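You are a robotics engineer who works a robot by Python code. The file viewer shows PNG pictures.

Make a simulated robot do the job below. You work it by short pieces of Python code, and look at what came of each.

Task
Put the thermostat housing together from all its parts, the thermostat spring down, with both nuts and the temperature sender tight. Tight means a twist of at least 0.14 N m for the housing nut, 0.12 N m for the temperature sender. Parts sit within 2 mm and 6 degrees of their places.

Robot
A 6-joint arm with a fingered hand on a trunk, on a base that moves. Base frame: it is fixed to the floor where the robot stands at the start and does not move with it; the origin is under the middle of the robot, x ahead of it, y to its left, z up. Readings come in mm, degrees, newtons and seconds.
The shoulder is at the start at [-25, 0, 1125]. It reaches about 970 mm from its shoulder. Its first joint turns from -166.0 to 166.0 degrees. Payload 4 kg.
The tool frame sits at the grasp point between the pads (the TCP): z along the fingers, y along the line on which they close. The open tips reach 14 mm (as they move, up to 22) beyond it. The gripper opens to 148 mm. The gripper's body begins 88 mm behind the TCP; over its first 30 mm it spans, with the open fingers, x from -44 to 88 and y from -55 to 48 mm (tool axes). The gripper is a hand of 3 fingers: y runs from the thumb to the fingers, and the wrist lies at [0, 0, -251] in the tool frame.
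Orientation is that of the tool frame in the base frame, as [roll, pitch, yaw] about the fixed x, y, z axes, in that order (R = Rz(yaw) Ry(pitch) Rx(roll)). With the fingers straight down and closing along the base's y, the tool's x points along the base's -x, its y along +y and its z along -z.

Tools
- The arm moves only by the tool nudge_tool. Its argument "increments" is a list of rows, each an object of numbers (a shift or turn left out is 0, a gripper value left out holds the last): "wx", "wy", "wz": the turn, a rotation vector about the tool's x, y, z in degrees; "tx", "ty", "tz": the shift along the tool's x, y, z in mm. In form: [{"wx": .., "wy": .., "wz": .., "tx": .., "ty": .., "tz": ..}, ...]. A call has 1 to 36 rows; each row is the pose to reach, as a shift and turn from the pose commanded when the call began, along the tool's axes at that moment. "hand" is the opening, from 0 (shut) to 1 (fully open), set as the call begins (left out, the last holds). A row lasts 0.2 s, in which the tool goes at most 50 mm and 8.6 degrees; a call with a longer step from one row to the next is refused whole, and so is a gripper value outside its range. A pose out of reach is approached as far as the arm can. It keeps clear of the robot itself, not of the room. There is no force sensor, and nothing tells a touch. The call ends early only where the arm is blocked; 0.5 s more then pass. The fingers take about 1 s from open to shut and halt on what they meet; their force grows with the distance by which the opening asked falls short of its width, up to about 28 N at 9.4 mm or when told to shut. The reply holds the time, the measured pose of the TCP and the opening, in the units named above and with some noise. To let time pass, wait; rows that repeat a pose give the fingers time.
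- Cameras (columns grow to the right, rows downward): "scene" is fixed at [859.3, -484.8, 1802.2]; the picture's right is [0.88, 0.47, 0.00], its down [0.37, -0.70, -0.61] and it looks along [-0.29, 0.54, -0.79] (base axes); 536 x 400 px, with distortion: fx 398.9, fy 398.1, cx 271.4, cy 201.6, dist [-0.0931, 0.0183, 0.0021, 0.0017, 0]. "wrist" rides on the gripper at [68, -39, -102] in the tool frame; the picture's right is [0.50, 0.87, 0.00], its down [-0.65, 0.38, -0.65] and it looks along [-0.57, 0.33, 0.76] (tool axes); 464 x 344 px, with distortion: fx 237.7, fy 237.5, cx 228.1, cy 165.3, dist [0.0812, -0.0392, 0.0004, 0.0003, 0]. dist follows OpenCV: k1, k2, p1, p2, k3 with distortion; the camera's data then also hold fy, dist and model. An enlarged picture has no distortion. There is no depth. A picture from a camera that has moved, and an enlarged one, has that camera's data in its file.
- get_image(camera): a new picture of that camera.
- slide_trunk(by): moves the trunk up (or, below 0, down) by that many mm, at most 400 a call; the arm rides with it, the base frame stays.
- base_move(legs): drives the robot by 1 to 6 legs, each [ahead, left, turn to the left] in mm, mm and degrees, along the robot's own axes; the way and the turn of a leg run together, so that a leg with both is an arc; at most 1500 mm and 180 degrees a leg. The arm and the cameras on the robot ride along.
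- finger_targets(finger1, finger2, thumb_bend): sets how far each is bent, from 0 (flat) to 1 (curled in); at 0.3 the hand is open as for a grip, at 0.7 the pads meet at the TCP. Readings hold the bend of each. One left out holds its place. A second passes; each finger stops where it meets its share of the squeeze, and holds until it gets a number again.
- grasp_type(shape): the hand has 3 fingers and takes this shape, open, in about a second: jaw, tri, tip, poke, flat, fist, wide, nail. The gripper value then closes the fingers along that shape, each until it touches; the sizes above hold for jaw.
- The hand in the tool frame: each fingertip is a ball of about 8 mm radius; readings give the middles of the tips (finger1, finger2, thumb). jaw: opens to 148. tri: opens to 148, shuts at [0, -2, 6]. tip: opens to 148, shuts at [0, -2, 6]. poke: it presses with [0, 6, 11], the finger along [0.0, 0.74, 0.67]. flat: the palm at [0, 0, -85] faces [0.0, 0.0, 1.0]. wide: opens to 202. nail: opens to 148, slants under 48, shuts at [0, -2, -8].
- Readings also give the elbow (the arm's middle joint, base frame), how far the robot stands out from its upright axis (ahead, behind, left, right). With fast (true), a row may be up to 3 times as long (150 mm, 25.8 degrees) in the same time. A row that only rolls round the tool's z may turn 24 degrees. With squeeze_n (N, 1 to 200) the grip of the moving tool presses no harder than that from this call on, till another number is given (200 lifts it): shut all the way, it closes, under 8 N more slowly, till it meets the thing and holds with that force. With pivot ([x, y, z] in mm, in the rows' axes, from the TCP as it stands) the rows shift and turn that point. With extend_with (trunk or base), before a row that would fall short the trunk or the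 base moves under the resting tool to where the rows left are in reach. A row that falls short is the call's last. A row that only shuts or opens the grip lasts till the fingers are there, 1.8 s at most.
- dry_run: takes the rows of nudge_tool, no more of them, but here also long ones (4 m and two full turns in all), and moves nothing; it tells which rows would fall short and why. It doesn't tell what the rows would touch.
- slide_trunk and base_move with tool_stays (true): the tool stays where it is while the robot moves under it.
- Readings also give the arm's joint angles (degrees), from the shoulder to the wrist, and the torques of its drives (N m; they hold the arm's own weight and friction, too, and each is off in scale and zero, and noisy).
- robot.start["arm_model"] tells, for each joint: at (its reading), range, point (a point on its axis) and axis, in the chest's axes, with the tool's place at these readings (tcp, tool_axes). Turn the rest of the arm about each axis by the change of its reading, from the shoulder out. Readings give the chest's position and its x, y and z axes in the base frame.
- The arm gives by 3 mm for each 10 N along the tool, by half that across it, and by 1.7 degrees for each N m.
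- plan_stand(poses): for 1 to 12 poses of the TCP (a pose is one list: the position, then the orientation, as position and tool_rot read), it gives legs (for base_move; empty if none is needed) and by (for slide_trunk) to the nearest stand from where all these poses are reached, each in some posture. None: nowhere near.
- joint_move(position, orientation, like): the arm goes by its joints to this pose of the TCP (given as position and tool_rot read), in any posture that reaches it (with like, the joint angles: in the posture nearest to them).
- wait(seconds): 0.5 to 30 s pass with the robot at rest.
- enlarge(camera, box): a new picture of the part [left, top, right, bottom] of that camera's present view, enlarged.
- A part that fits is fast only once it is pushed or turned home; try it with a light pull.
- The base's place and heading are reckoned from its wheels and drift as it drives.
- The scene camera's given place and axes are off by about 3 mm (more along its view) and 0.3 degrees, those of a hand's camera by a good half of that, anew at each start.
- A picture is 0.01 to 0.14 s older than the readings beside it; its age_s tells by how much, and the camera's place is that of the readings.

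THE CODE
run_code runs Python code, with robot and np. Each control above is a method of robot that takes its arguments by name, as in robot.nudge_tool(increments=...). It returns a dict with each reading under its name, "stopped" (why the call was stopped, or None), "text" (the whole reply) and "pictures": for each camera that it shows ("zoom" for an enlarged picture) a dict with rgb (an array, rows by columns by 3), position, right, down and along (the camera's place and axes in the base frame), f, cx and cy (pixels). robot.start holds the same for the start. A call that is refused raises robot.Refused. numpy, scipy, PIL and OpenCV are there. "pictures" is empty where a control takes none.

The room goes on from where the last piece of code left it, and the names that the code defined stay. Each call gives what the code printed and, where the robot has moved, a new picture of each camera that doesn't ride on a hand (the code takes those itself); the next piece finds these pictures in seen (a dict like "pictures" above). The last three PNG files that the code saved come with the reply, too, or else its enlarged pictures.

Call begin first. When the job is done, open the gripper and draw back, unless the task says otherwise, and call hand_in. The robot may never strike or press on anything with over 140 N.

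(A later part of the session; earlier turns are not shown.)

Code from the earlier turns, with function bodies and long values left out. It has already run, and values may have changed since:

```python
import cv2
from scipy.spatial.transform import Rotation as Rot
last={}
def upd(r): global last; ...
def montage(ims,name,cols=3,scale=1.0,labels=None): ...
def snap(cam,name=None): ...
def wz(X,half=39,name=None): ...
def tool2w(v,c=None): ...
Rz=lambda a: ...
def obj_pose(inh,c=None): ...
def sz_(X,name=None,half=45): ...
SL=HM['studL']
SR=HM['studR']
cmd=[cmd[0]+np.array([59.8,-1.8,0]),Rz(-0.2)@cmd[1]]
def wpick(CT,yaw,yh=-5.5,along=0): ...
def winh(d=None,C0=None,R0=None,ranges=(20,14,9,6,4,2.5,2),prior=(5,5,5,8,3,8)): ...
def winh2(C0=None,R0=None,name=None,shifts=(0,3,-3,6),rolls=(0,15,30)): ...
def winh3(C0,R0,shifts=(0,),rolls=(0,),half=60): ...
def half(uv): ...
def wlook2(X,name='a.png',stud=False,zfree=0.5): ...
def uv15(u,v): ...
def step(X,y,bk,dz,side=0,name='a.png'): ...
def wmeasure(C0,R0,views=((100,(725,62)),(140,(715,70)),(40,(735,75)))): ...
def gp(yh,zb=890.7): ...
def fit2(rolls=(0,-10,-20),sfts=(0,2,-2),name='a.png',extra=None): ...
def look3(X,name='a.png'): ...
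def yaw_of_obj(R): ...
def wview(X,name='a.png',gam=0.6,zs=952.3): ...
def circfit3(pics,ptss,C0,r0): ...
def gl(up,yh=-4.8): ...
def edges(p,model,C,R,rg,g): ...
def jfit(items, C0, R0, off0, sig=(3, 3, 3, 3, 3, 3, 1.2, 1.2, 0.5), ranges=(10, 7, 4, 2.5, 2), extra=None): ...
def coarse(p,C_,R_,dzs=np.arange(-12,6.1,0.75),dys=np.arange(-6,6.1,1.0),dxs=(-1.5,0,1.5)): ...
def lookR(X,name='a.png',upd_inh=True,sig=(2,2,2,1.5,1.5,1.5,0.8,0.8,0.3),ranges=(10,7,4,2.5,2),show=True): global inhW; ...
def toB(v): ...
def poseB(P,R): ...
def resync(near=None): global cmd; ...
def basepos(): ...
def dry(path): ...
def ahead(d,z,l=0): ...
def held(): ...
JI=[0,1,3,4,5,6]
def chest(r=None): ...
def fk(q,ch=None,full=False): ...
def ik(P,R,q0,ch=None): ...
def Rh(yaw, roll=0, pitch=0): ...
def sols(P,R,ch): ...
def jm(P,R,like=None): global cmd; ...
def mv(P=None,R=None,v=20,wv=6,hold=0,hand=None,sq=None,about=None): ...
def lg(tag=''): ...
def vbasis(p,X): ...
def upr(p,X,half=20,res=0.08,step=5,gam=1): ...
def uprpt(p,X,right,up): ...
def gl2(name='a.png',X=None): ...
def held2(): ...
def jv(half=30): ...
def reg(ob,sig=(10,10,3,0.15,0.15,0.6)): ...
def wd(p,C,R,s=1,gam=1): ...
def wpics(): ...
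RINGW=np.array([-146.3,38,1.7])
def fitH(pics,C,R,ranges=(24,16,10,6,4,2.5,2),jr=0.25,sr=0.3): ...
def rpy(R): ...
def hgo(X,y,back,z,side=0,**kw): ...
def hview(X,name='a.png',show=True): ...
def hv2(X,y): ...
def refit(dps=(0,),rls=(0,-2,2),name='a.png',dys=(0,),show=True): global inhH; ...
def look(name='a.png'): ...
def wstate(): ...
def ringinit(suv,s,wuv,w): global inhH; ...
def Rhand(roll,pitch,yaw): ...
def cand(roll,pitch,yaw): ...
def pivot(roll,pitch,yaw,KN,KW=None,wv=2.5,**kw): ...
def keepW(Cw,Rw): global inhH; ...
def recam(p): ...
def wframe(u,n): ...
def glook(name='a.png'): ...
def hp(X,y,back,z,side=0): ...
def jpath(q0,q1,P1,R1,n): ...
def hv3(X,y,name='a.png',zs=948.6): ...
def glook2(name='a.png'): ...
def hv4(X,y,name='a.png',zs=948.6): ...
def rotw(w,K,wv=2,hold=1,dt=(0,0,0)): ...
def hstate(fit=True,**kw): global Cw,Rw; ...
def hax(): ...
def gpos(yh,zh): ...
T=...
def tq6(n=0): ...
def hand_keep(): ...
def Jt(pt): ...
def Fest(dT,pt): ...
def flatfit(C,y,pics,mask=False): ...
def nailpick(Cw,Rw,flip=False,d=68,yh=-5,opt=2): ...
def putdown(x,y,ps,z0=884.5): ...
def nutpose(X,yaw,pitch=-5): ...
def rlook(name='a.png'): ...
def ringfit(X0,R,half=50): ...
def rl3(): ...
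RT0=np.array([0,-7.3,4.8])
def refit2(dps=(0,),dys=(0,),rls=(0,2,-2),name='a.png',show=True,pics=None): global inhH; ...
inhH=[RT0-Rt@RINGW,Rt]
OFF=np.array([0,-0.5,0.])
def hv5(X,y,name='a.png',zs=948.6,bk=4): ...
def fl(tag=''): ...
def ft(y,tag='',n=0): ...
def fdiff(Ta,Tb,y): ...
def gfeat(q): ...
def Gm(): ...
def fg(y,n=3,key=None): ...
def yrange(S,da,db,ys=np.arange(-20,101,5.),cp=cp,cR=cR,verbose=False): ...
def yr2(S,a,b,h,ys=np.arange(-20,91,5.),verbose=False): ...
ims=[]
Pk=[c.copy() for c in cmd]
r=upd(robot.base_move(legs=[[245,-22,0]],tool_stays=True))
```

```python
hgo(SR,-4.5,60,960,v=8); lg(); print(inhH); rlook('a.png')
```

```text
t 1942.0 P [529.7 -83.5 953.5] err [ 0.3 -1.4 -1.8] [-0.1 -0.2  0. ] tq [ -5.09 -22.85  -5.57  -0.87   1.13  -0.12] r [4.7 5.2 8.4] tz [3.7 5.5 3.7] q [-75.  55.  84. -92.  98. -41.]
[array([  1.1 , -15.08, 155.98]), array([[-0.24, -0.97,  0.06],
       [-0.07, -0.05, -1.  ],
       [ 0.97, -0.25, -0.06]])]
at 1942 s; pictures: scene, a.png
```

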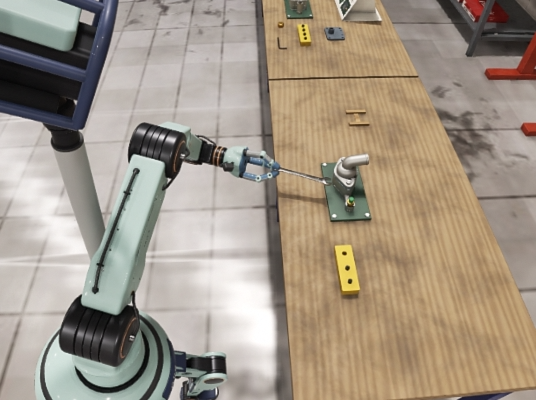

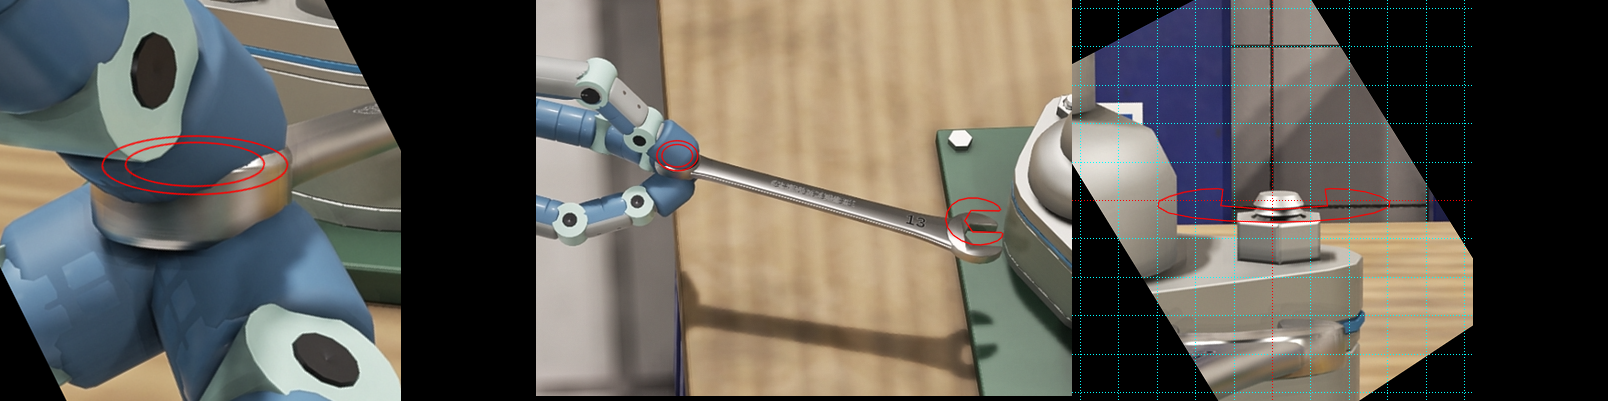

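```python
inh_old=[x.copy() for x in inhH]
C,R,of=refit2(dps=(7,),dys=(0,2),rls=(0,3,-3)); print(RT0)
```

```text
C [ 678.39 -128.78  940.66] rpy [ 7.7   5.04 -2.54] of [-1.29 -0.63 -0.32] (154, 0.44) inh [ -5.41   3.92 155.87] [ 0.09 -7.02  5.2 ]
[ 0.  -7.3  4.8]
at 1942 s; pictures: a.png
```

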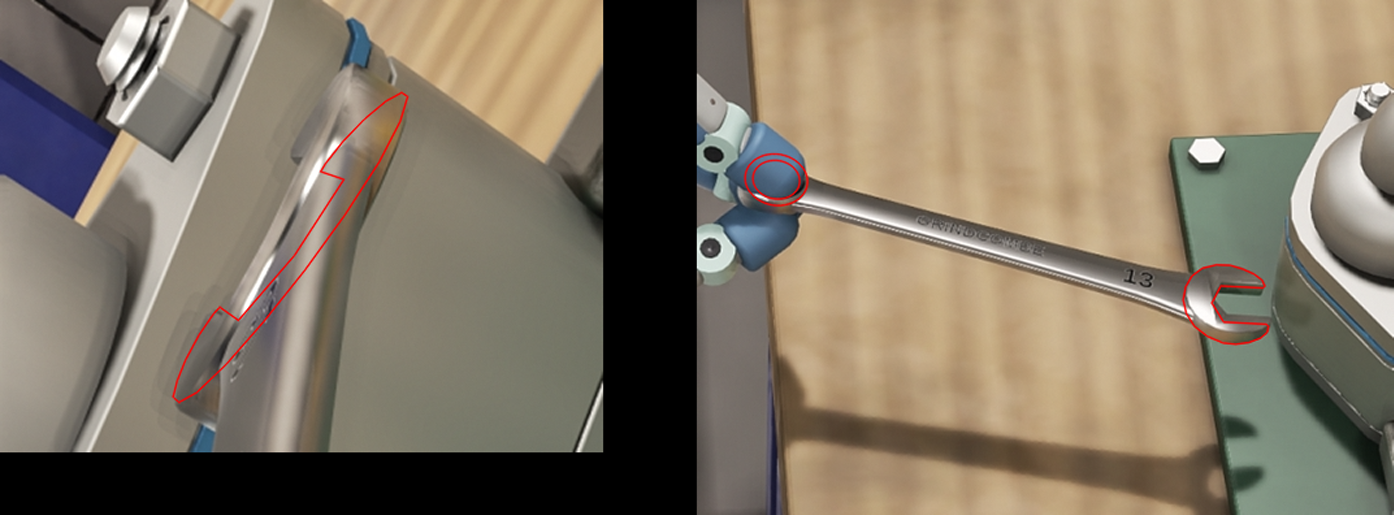

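```python
def setinh(dp=0,rl=0,dy=0,base=None):
    global inhH
    base=base or inhH
    C0,R0=obj_pose(base); G=C0+R0@RINGW; ax=R0@Rz(-14.6)
    R=Rot.from_rotvec(dp*ax[:,1]+rl*ax[:,0]+dy*ax[:,2],degrees=True).as_matrix()@R0; C=G-R@RINGW
    inhH=[cmd[1].T@(C-cmd[0]),cmd[1].T@R]; print(inhH[0].round(1),rpy(R))
setinh(7.0,0,2.4,base=inh_old)
def hw(name='a.png',half=22):
    C,R=obj_pose(inhH); p=wz(C,half+6); s=sz_(C-OFF,None,33)
    a=wd(p,C,R)
    montage([upr(dict(p,rgb=a),C,half,half/400,step=0,gam=0.85),upr(p,C,half,half/400,step=0,gam=0.85),wd(s,C-OFF,R)],name,3); return p,s
hgo(SR,-4.5,55,960,v=8,wv=2); lg(); hw();
```

```text
[ -6.4   2.9 155.6] [ 1.91  6.73 -1.98]
 t 1943.2 P [535.7 -84.  952.9] err [ 0.4 -0.1 -1.5] [ 0.2 -0.2 -0. ] tq [ -5.1  -23.54  -4.91  -1.     1.06  -0.09] r [4.7 5.2 8.4] tz [3.7 5.5 3.7] q [-74.  60.  80. -95. 104. -42.]
at 1943 s; pictures: scene
```

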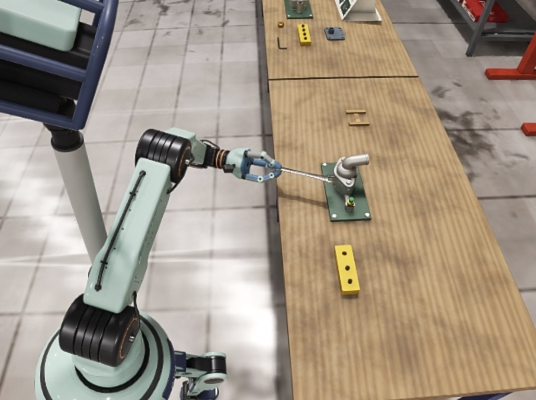

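View a.png

```text
The path a.png is not an absolute path, it should start with `/`. Maybe you meant /a.png?
```

```python
p,s=hw('c.png'); import os; print(os.getcwd(), os.path.getsize('c.png'))
```

```text
/workdir/runs/start0 808710
at 1943 s; pictures: none, as the robot has not moved
```

```python
def hw(name='a.png',half=22):
    C,R=obj_pose(inhH); p=wz(C,half+6); s=sz_(C-OFF,None,33)
    a=wd(p,C,R)
    montage([upr(dict(p,rgb=a),C,half,half/260,step=0,gam=0.85),upr(p,C,half,half/260,step=0,gam=0.85),wd(s,C-OFF,R)],name,3); return p,s
p,s=hw('a.png')
```

```text
at 1943 s; pictures: a.png
```

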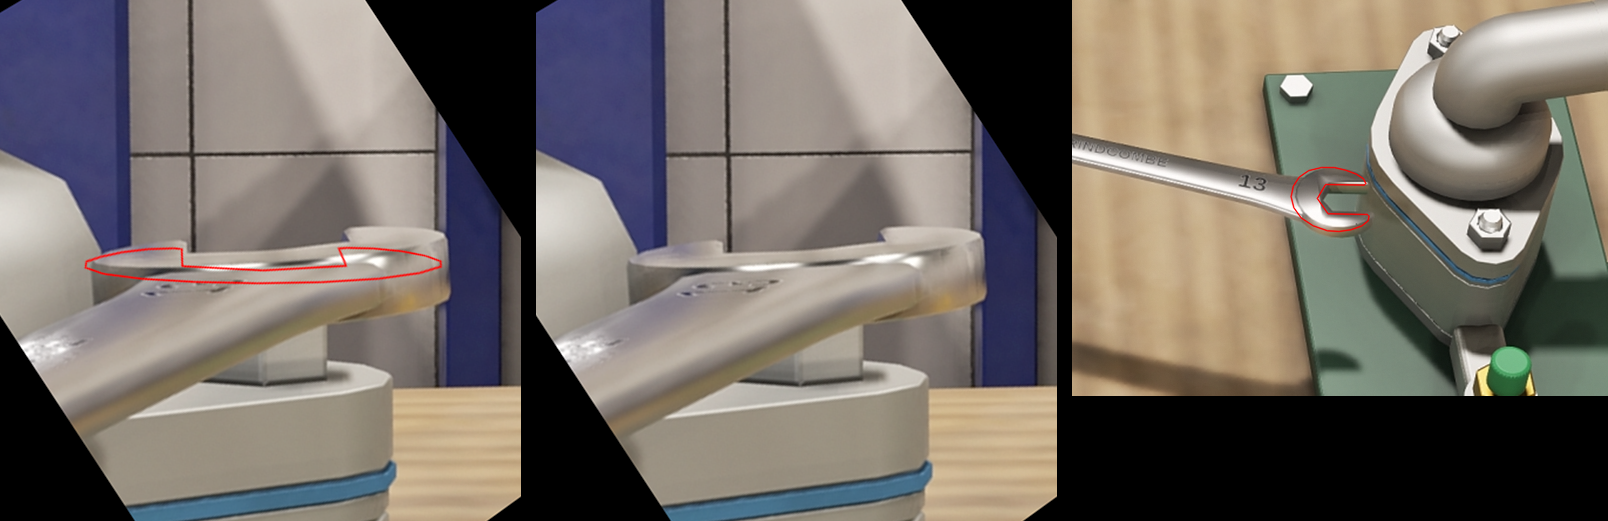

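```python
setinh(-0.45,-3.5,-0.2)
hgo(SR,-4.5,30,949.5,v=6,wv=1.5); lg(); hv3(SR,-4.5);
```

```text
[ -5.7   1.8 155.7] [-3.5   0.44 -4.71]
 t 1944.6 P [560.7 -85.5 942.5] err [-0.3 -0.5 -1.6] [-0.2  0.  -0.4] tq [ -5.3  -23.78  -5.37  -0.86   1.    -0.03] r [4.7 5.2 8.4] tz [3.7 5.5 3.7] q [-72.  61.  78. -96. 102. -39.]
at 1945 s; pictures: scene, a.png
```

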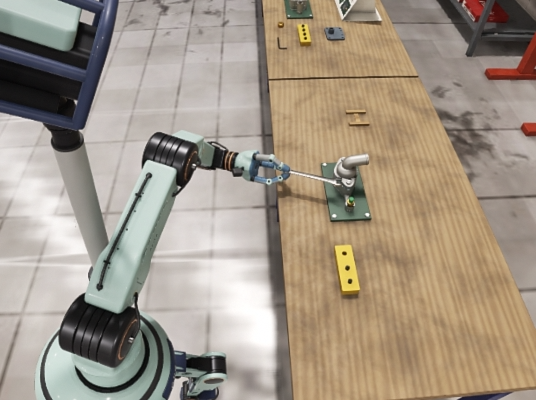

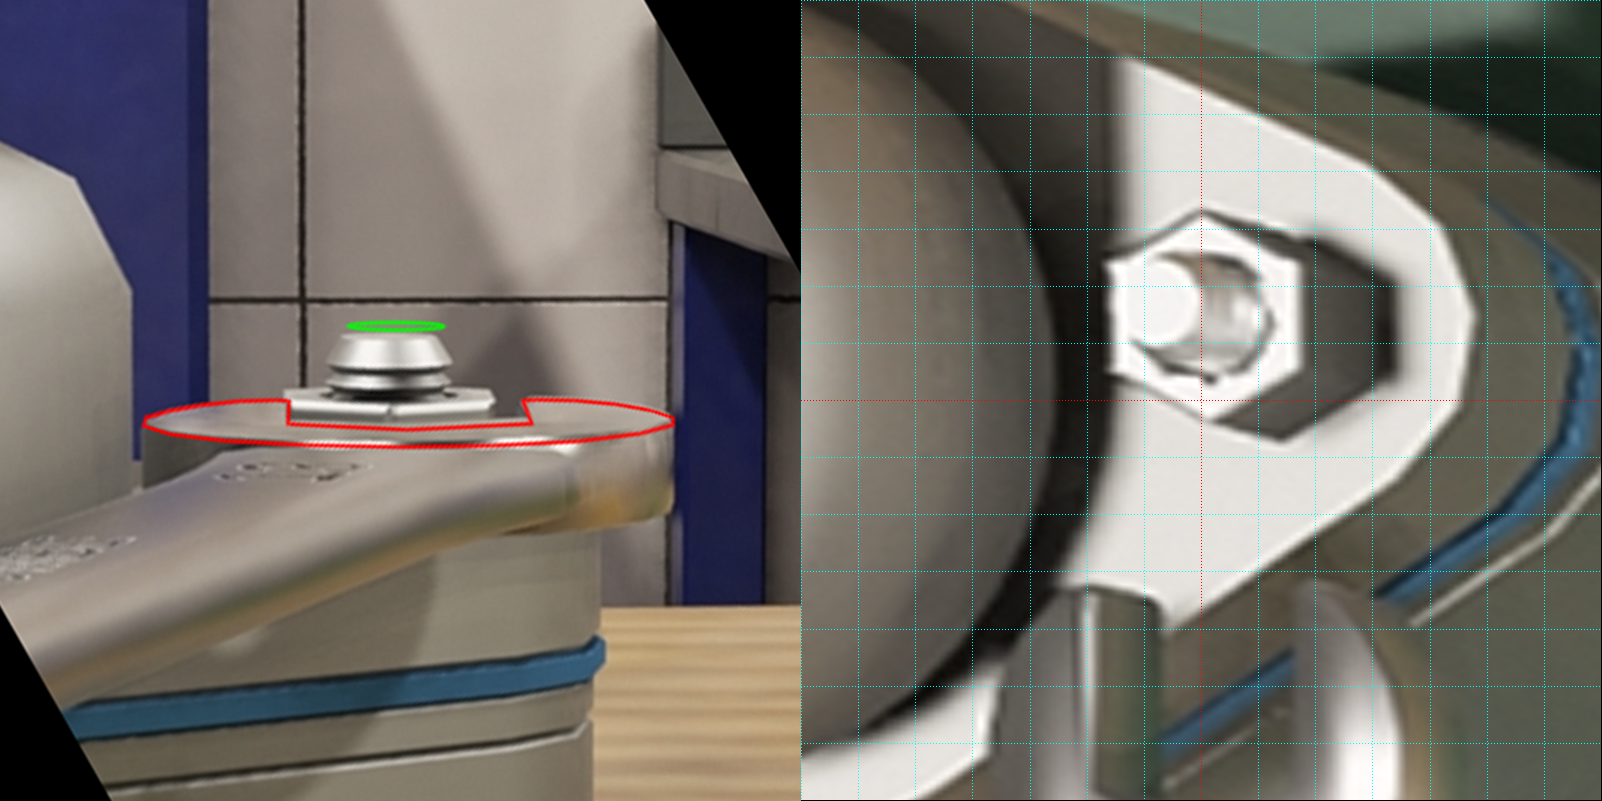

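```python
OFF=OFF+np.array([-1.4,0.5,-0.6]); print(OFF)
hgo(SR,-4.5,16,948.2,side=0.1,v=4); lg(); Tref=tq6(4); Gref=Gm(); hv5(SR,-4.5);
```

```text
[-1.4  0.  -0.6]
 t 1945.6 P [573.3 -86.  940.6] err [ 0.6 -1.3 -1.4] [-0.2  0.  -0.4] tq [ -5.23 -23.73  -5.29  -1.03   1.06  -0.04] r [4.7 5.2 8.4] tz [3.7 5.5 3.7] q [-70.  61.  76. -97. 101. -40.]
at 1947 s; pictures: scene, a.png
```

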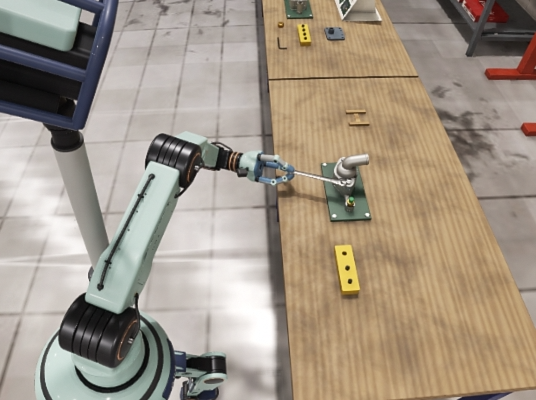

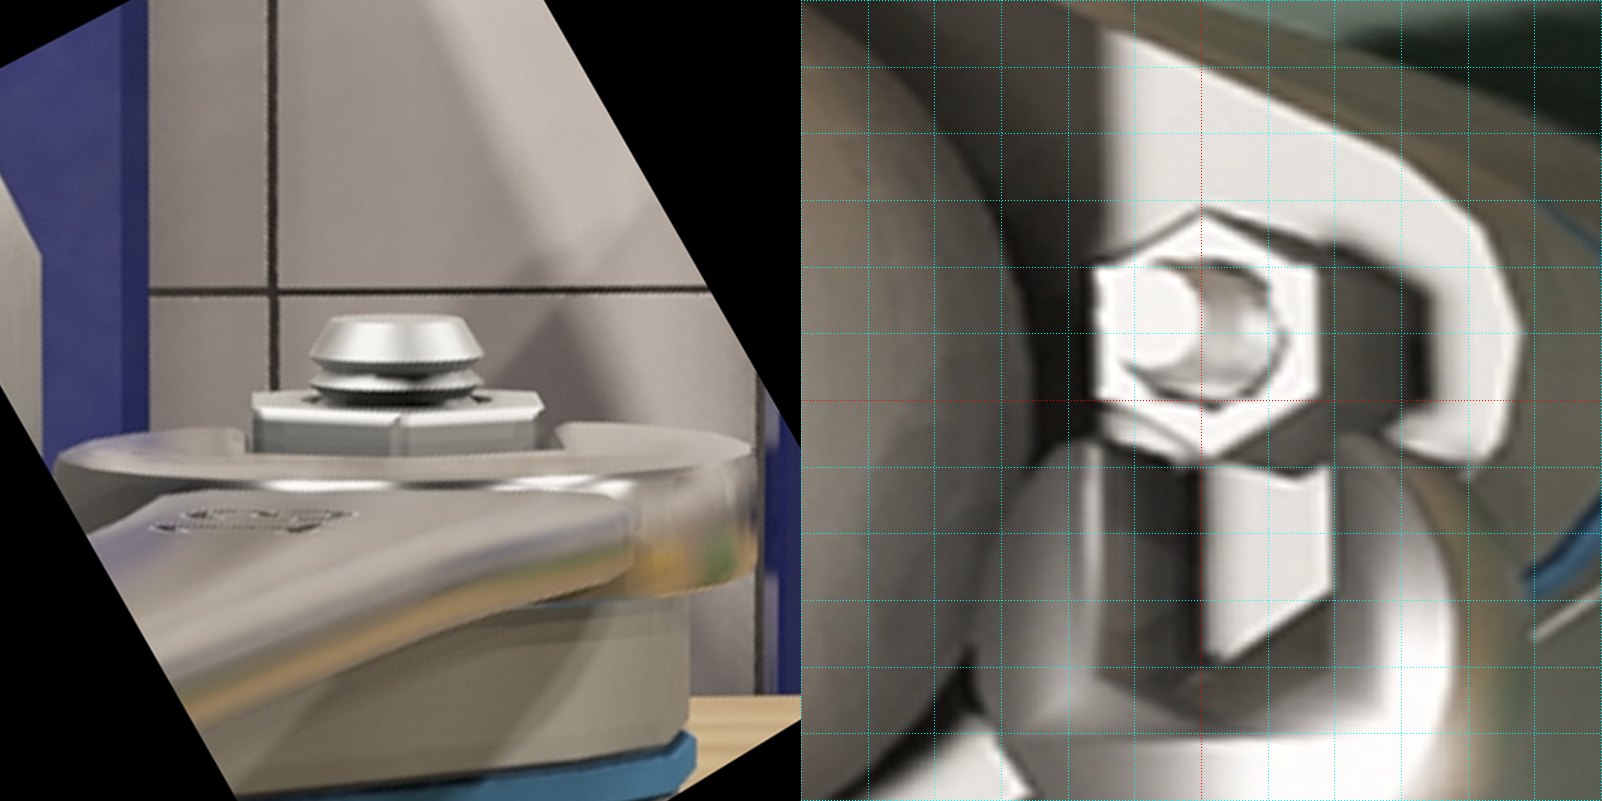

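```python
hgo(SR,-4.5,10,948.3,side=0.25,v=2); fg(-4.5,1,'x'); hv5(SR,-4.5);
```

```text
y -4.5 Ftan -0.22 Fax -0.49 Fz 0.05 dT [-0.18  0.49  0.07  0.03  0.05 -0.  ] r [4.7 3.7 8.6] err [ 0.9 -0.7 -1.1]
at 1948 s; pictures: scene, a.png
```

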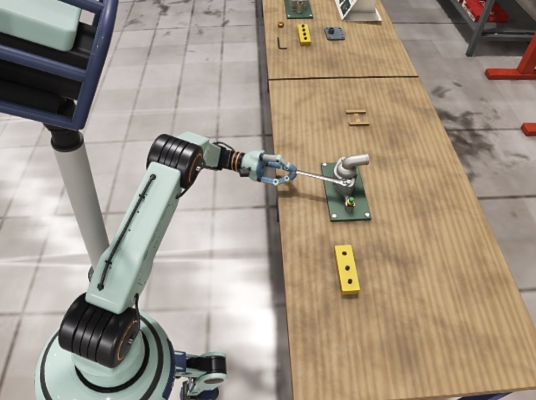

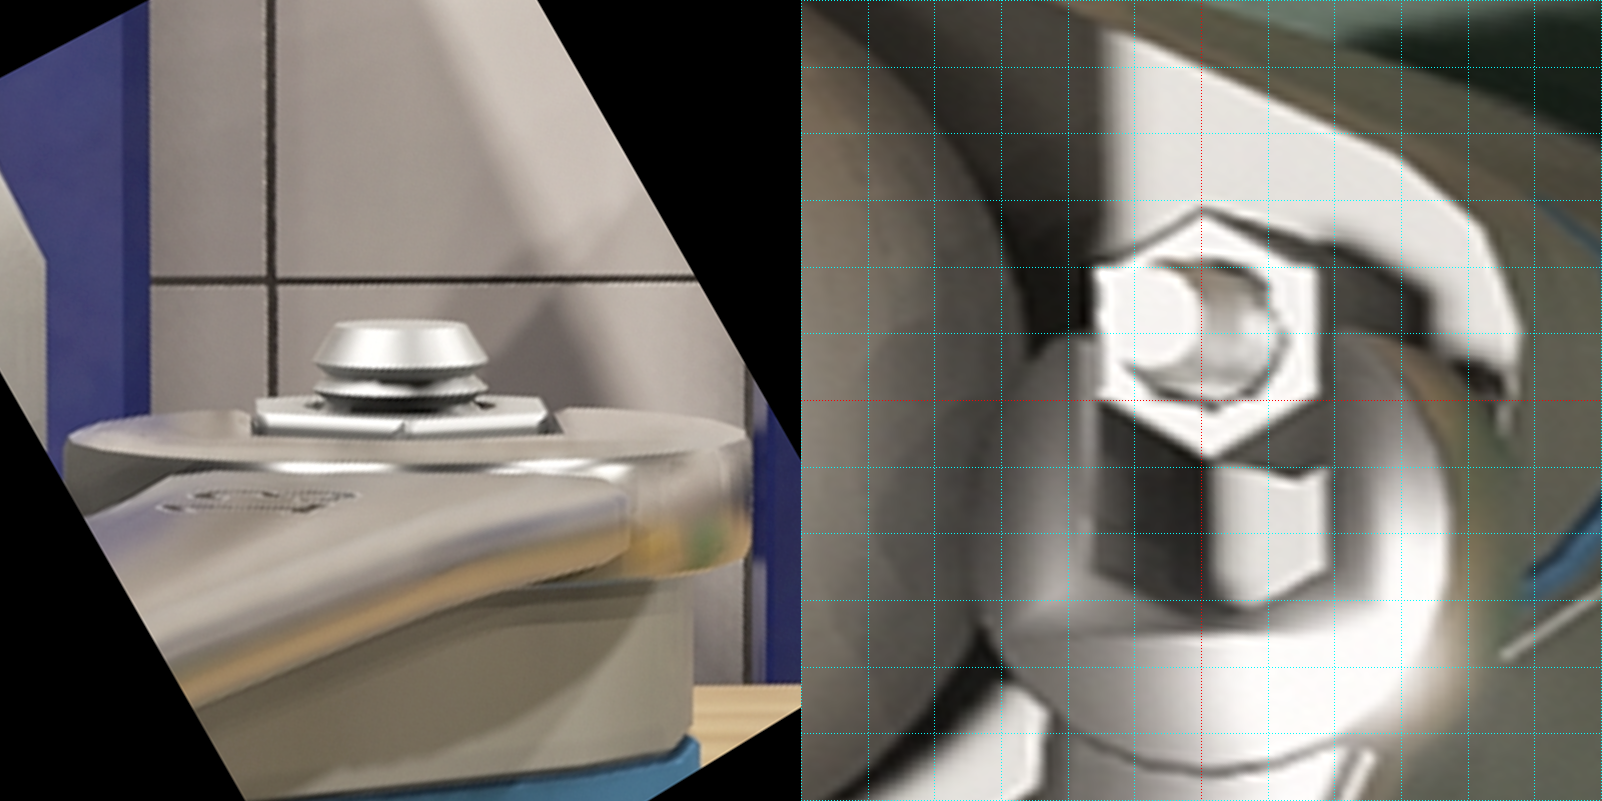

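```python
hgo(SR,-4.5,2.6,948.0,side=0.25,v=2); fg(-4.5,2,'x')
for y in [-7.5,-10.5,-13.5,-16.5]:
    hgo(SR,y,2.6,948.0,side=0.25,v=4,wv=1.5); f=fg(y)
    if f>2.0: break
montage(rl3(),'b.png',2); hv5(SR,y,'a.png'); lg()
```

```text
y -4.5 Ftan 0.08 Fax -0.00 Fz 0.10 dT [-0.02  0.14 -0.11  0.01 -0.03 -0.01] r [4.7 3.7 8.6] err [-0.4  0.1 -0.3]
y -7.5 Ftan 0.36 Fax 0.26 Fz 0.13 dT [ 0.12  0.23  0.19 -0.07 -0.08 -0.  ] r [4.7 3.7 8.6] err [ 0.7 -0.5 -2.8]
y -10.5 Ftan 0.20 Fax 0.13 Fz 0.46 dT [ 0.08  0.1   0.19  0.05 -0.12  0.03] r [4.1 2.3 8.4] err [ 1.  -0.6 -1.3]
y -13.5 Ftan 0.32 Fax -0.51 Fz 0.61 dT [-0.34  0.14  0.43  0.06 -0.16  0.03] r [4.1 2.3 8.4] err [ 0.5 -0.3 -1.6]
y -16.5 Ftan 0.29 Fax 0.06 Fz 1.21 dT [ 0.13  0.68  0.55  0.2  -0.23 -0.02] r [8. 4. 8.] err [ 0.1 -1.1 -1.8]
 t 1958.1 P [600.6 -56.9 940.4] err [ 0.1 -1.1 -1.8] [-0.1  0.   0. ] tq [ -5.29 -25.15  -6.22  -0.94   0.51  -0.07] r [8. 4. 8.] tz [5.1 0.2 4.7] q [-68.  75.  43. -95. 106. -58.]
at 1958 s; pictures: scene, b.png, a.png
```

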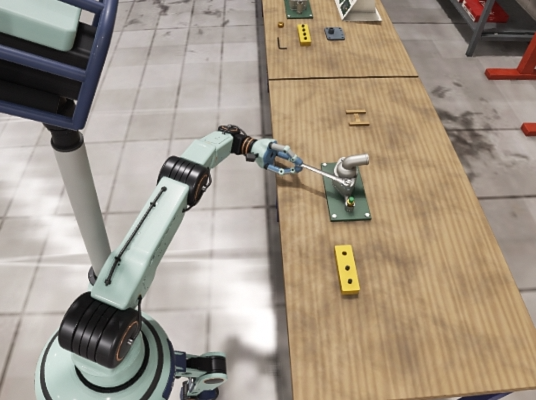

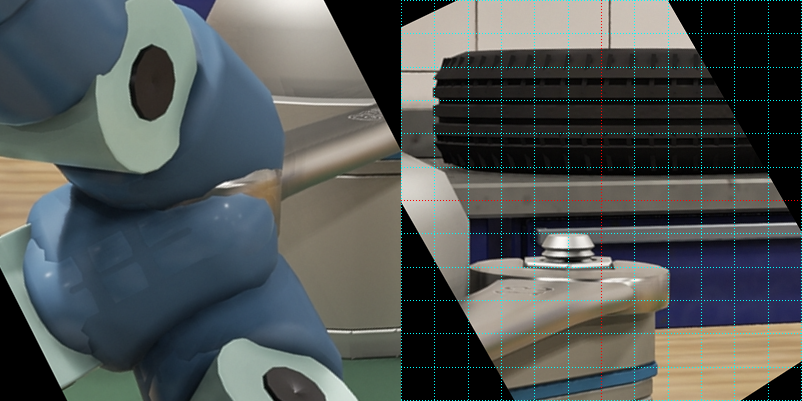

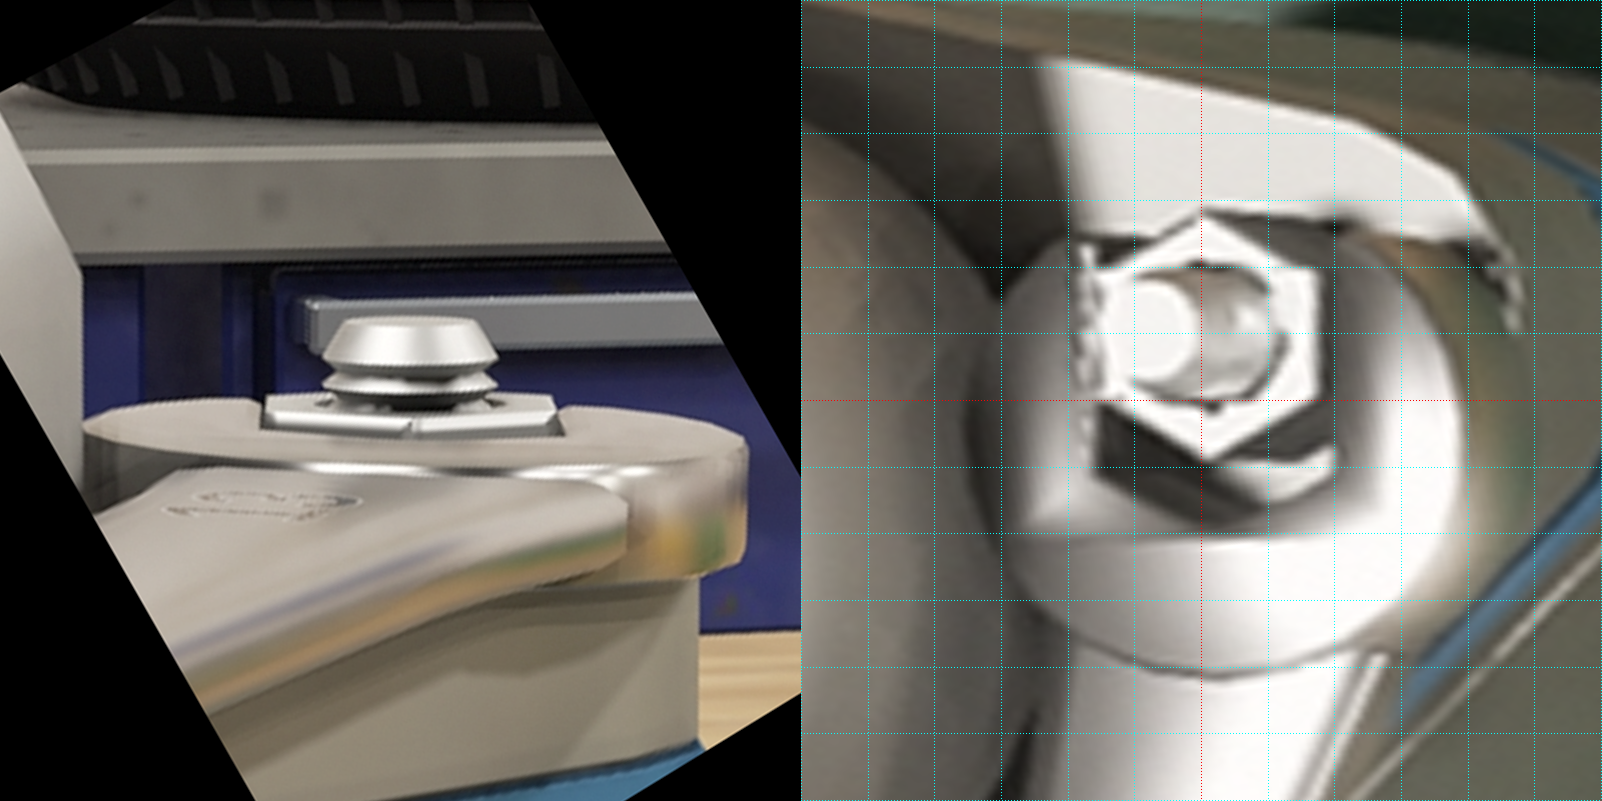

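```python
X=tool2w([0,-4,6]); g=wz(X,45); s=sz_(X-OFF,None,33); w=wz(tool2w([0,0,-10]),90)
print(last['bend'],last['fingertips'],last['opening'])
montage([upr(g,X,30,0.11,step=0),cv2.resize(s['rgb'],None,fx=1.3,fy=1.3),upr(w,X,60,0.22,step=0)],'a.png',2)
```

```text
[0.72, 0.76, 0.68] [[0.4, 8.0, 5.1], [2.8, -2.9, 0.2], [0.3, -8.0, 4.7]] 1.2
at 1958 s; pictures: a.png
```

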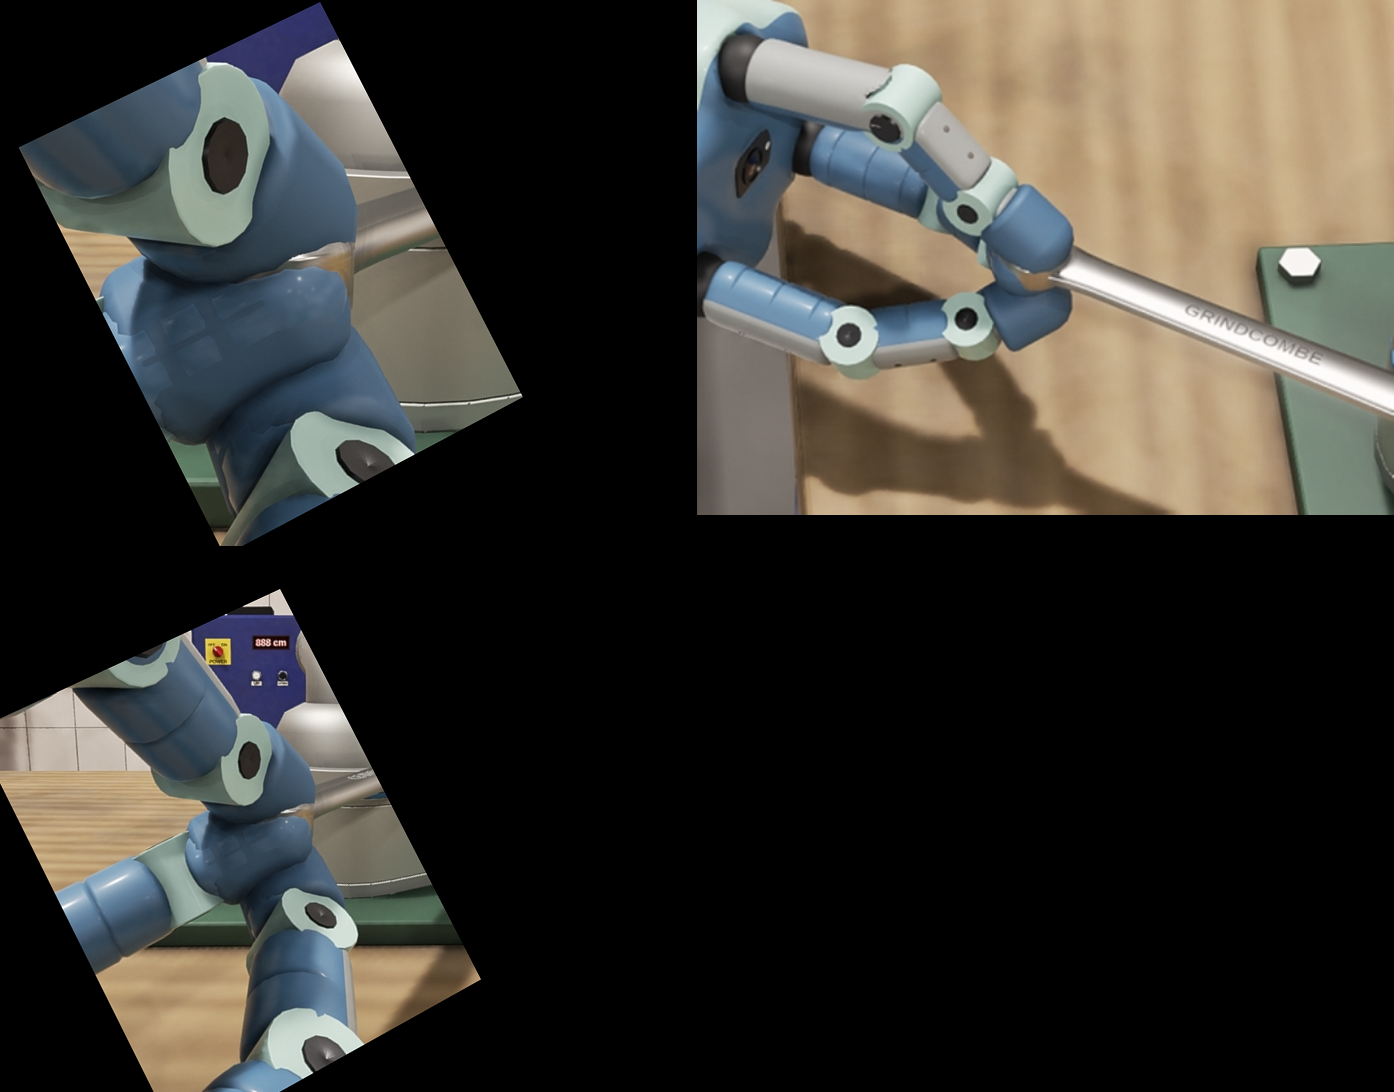

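```python
def gv(name='a.png'):
    X=tool2w([0,-4,6]); g=wz(X,50); s=sz_(X-OFF,None,33); C=tool2w([0,-4,157]); pj=wz(C,36)
    print(last['bend'],last['fingertips'],last['opening'])
    montage([upr(g,X,24,0.11,step=0),s['rgb'],upr(pj,C,30,0.14,step=5)],name,3)
r=upd(robot.finger_targets(finger2=0.66)); fg(-16.5,0,'x') if False else None
T=np.array(last['joint torques'])[JI]; print((T-Tref-(Gm()-Gref)).round(2)); gv()
```

```text
Traceback (most recent call last):
  File "code367", line 6, in <module>
    T=np.array(last['joint torques'])[JI]; print((T-Tref-(Gm()-Gref)).round(2)); gv()
                                                          ~~^^
  File "code349", line 2, in Gm
    def Gm(): return gfeat(np.array(last['joint angles']))@ms
                     ~~~~~^^^^^^^^^^^^^^^^^^^^^^^^^^^^^^^^
  File "code348", line 7, in gfeat
    return np.array([[ -(np.cross((c-p)/1000,g)@a) if i<=f else 0 for c,f in zip(cs,first)] for i,(p,a) in enumerate(zip(pts,axs))])
                         ~~~~~~~~^^^^^^^^^^^^^^
ValueError: At least one array has zero dimension
at 1959 s; pictures: scene
```

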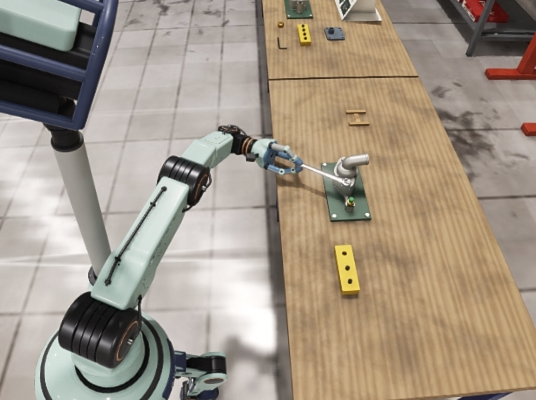

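```python
def gfeat(q):
    P,R,pts,axs=fk(q,full=True); g_=np.array([0,0,-9.81])
    cs=[(pts[1]+pts[2])/2,(pts[2]+pts[4])/2,pts[4],P+R@np.array([0,0,-130.])]; first=[1,2,3,5]
    return np.array([[ -(np.cross((c-p)/1000,g_)@a) if i<=f else 0 for c,f in zip(cs,first)] for i,(p,a) in enumerate(zip(pts,axs))])
MS=np.array([1.5,1.2,1.0,1.1])
def Gm(): return gfeat(np.array(last['joint angles']))@MS
print((np.array(last['joint torques'])[JI]-Tref-(Gm()-Gref)).round(2)); gv()
```

```text
[-0.15  0.75  0.51  0.33 -0.02  0.03]
[0.72, 0.75, 0.69] [[-1.8, 10.2, 4.1], [1.0, -0.8, 0.7], [0.1, -6.1, 3.2]] 1.7
at 1959 s; pictures: a.png
```

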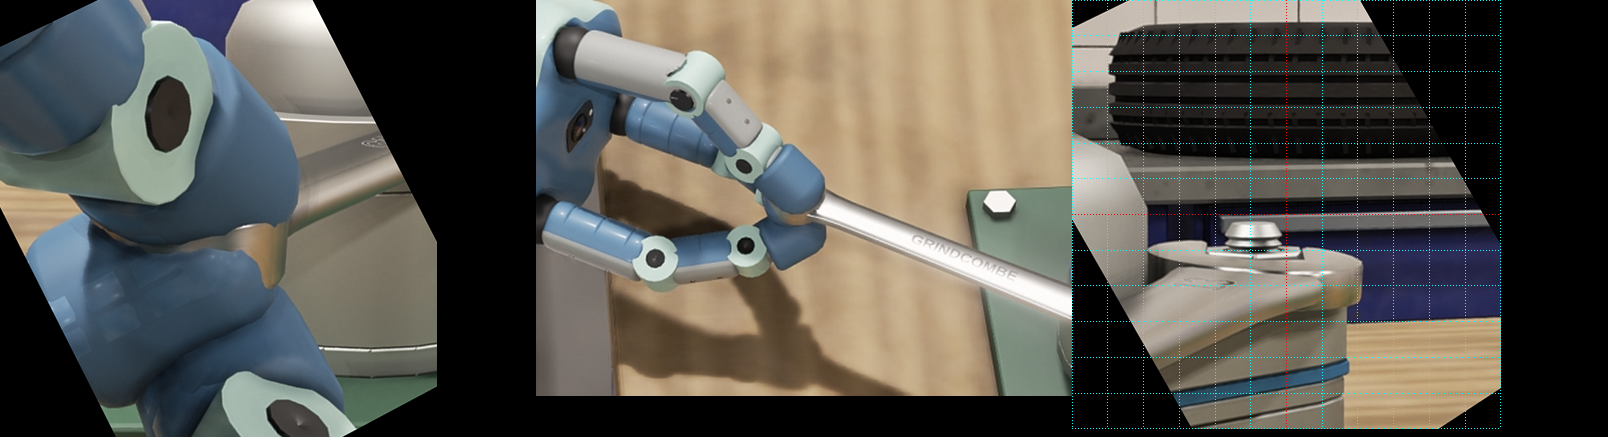

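```python
print(r['text']); hv5(SR,-16.5,'b.png');
```

```text
time_s: 1959.3
position: [546.0, 258.0, 938.6]
tool_rot: [-86.7, -0.3, -92.3]
opening: 1.7
shape: fingers
bend: [0.72, 0.75, 0.69]
fingertips: [[-1.8, 10.2, 4.1], [1.0, -0.8, 0.7], [0.1, -6.1, 3.2]]
joint angles: [-68.5, 75.3, 0.0, 43.2, -95.0, 106.4, -58.0]
joint torques: [-5.7, -25.4, 1.18, -6.41, -0.89, 0.72, -0.03]
elbow: [371.4, -41.2, 1078.1]
trunk travel left (down, up): [-195.0, 122.0]
robot x, y, heading: [454.7, -389.4, 30.5]
stands out: [426.0, 310.0, 712.0, 260.0]
chest position: [396.2, -423.6, 1049.3]
chest axes: [[0.8463, 0.5011, -0.1808], [-0.5095, 0.8605, 0.0], [0.1556, 0.0921, 0.9835]]
at 1959 s; pictures: b.png
```

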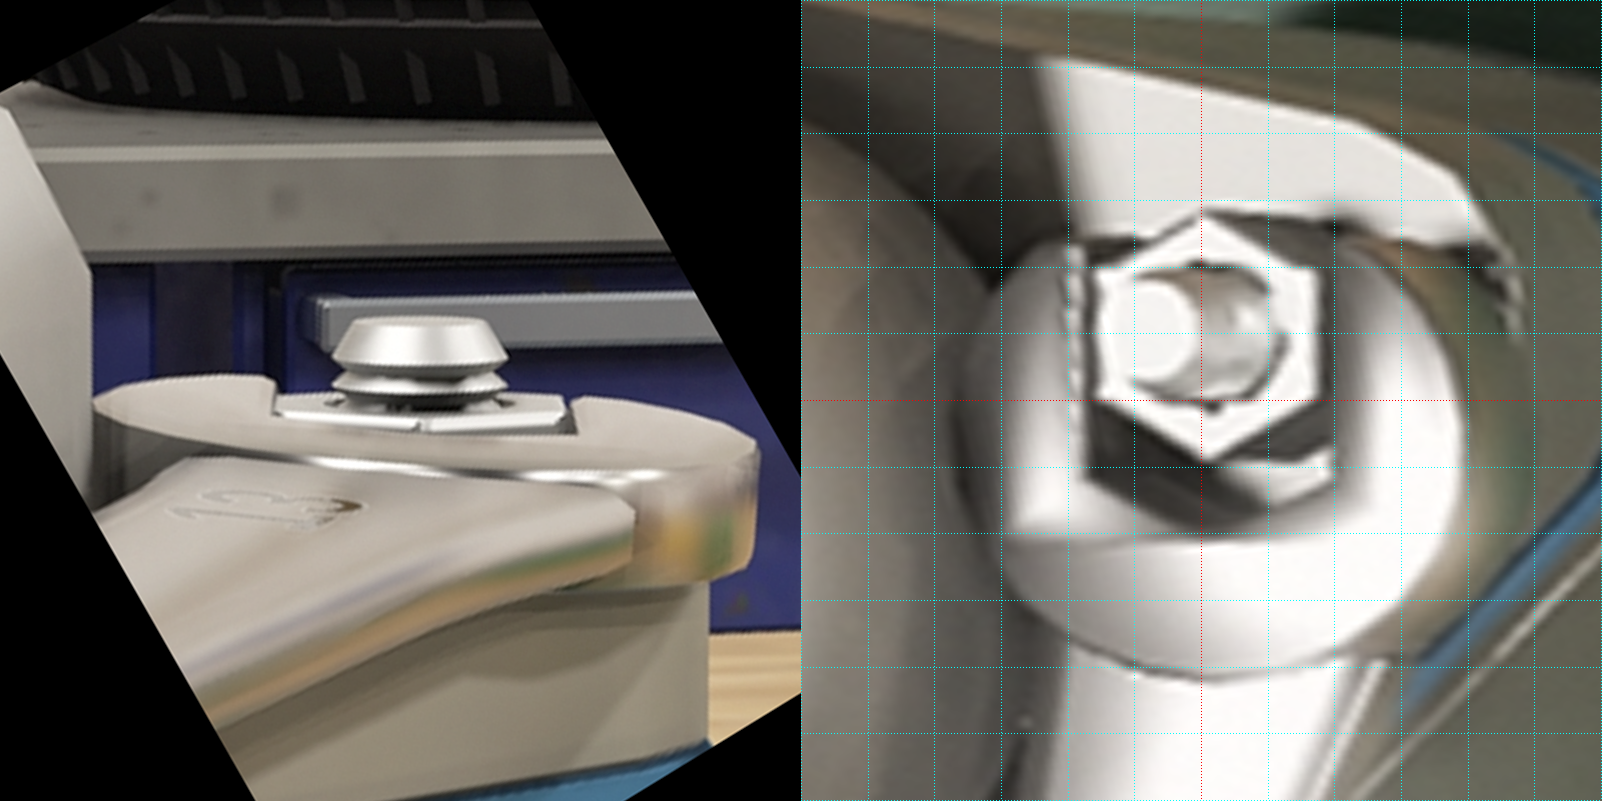

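```python
for k in range(2):
    upd(robot.wait(seconds=1)); print(last['bend'],last['fingertips'],(np.array(last['joint torques'])[JI]-Tref-(Gm()-Gref)).round(2))
gv()
```

```text
[0.72, 0.75, 0.69] [[-2.4, 10.7, 4.2], [0.2, 0.1, -0.9], [0.1, -6.1, 3.2]] [ 0.06  1.06  0.14  0.32 -0.11  0.02]
[0.72, 0.75, 0.69] [[-2.4, 10.7, 4.2], [0.1, -1.5, -0.6], [0.1, -6.1, 3.2]] [ 0.1   0.73  0.32  0.25 -0.08  0.02]
[0.72, 0.75, 0.69] [[-2.4, 10.7, 4.2], [0.1, -1.5, -0.6], [0.1, -6.1, 3.2]] 1.8
at 1961 s; pictures: scene, a.png
```

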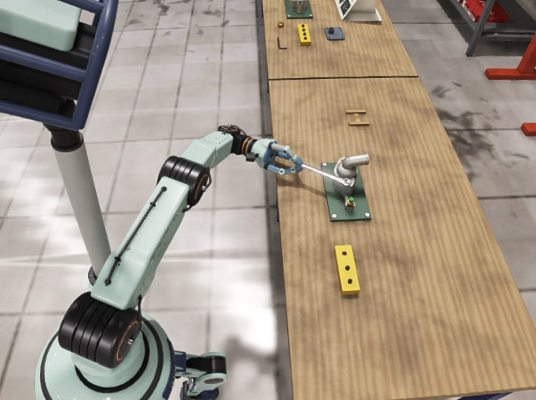

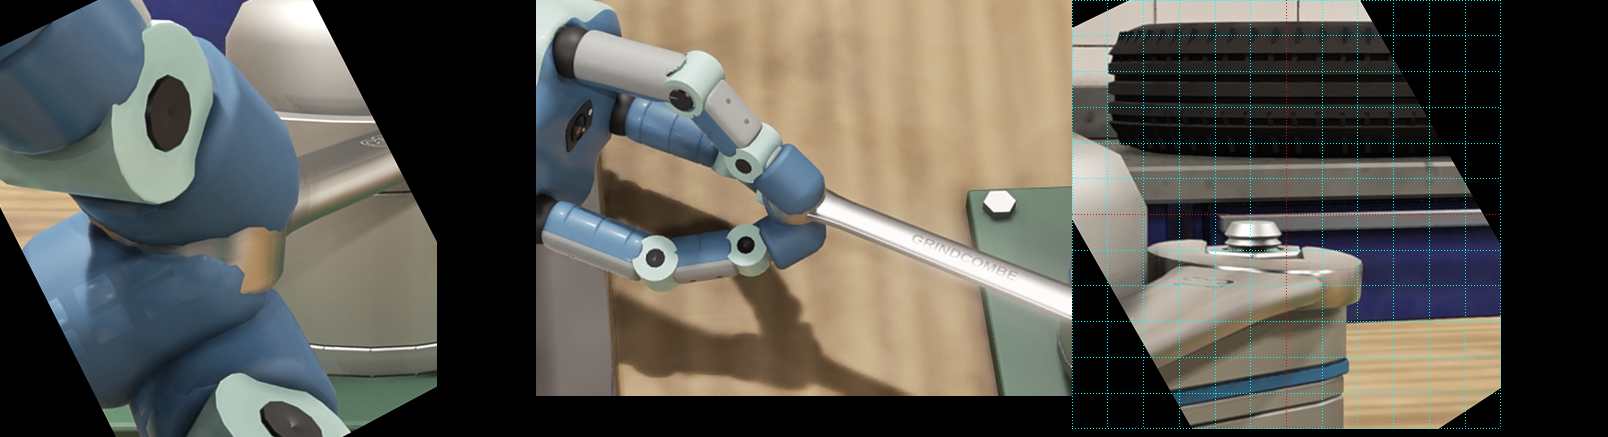

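```python
for k in range(3):
    upd(robot.wait(seconds=1.5)); print(last['bend'],last['fingertips'],(np.array(last['joint torques'])[JI]-Tref-(Gm()-Gref)).round(2))
gv()
```

```text
[0.72, 0.75, 0.69] [[-2.4, 10.7, 4.2], [0.1, -1.5, -0.6], [0.1, -6.1, 3.2]] [ 0.34  0.81  0.36  0.27 -0.12  0.04]
[0.72, 0.75, 0.69] [[-3.3, 9.5, 4.0], [0.1, -1.5, -0.6], [0.1, -6.1, 3.2]] [-0.04  0.69  0.61  0.32 -0.1  -0.01]
[0.72, 0.75, 0.69] [[-3.3, 9.5, 4.0], [0.1, -1.5, -0.6], [0.1, -6.1, 3.2]] [ 0.13  0.65  0.5   0.32 -0.07  0.03]
[0.72, 0.75, 0.69] [[-3.3, 9.5, 4.0], [0.1, -1.5, -0.6], [0.1, -6.1, 3.2]] 1.8
at 1966 s; pictures: scene, a.png
```

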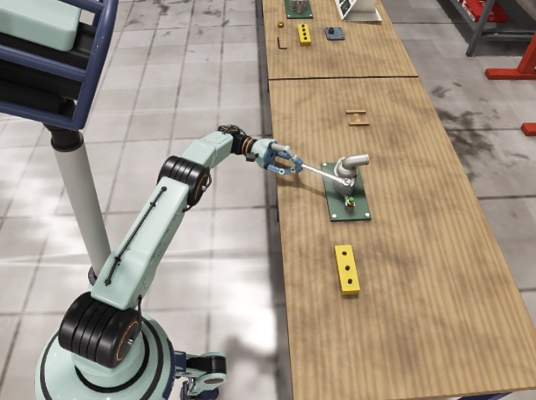

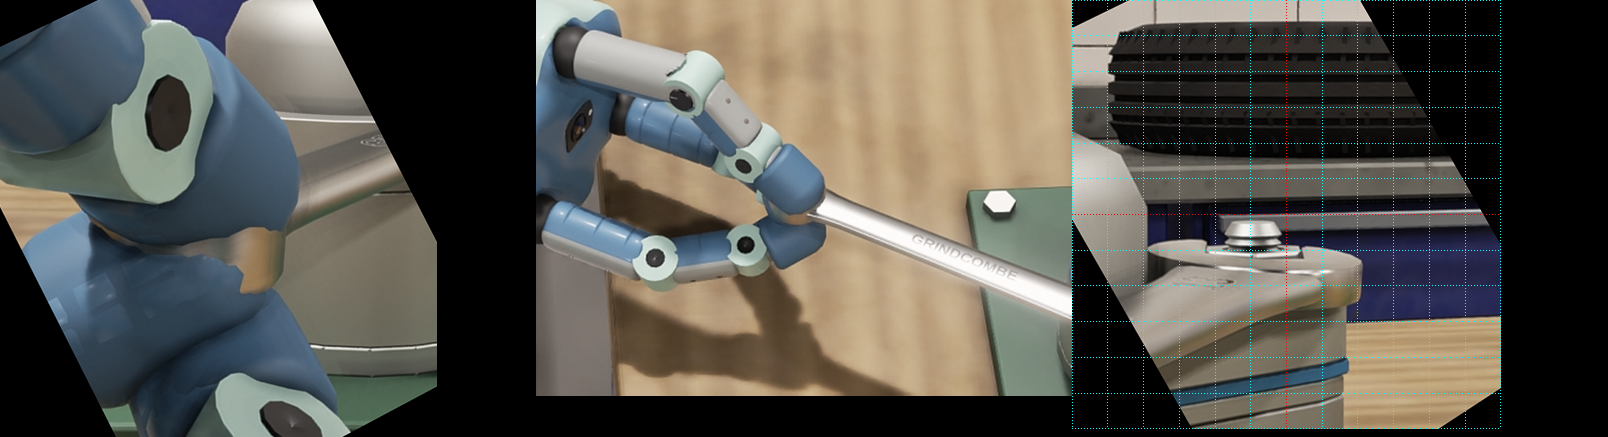

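```python
r=upd(robot.finger_targets(finger2=0.60)); print((np.array(last['joint torques'])[JI]-Tref-(Gm()-Gref)).round(2)); gv()
```

```text
[-0.22  0.79  0.51  0.34 -0.1   0.03]
[0.72, 0.75, 0.69] [[-4.2, 10.6, 4.2], [-1.3, -0.1, -1.5], [0.1, -6.1, 3.2]] 2.3
at 1967 s; pictures: scene, a.png
```

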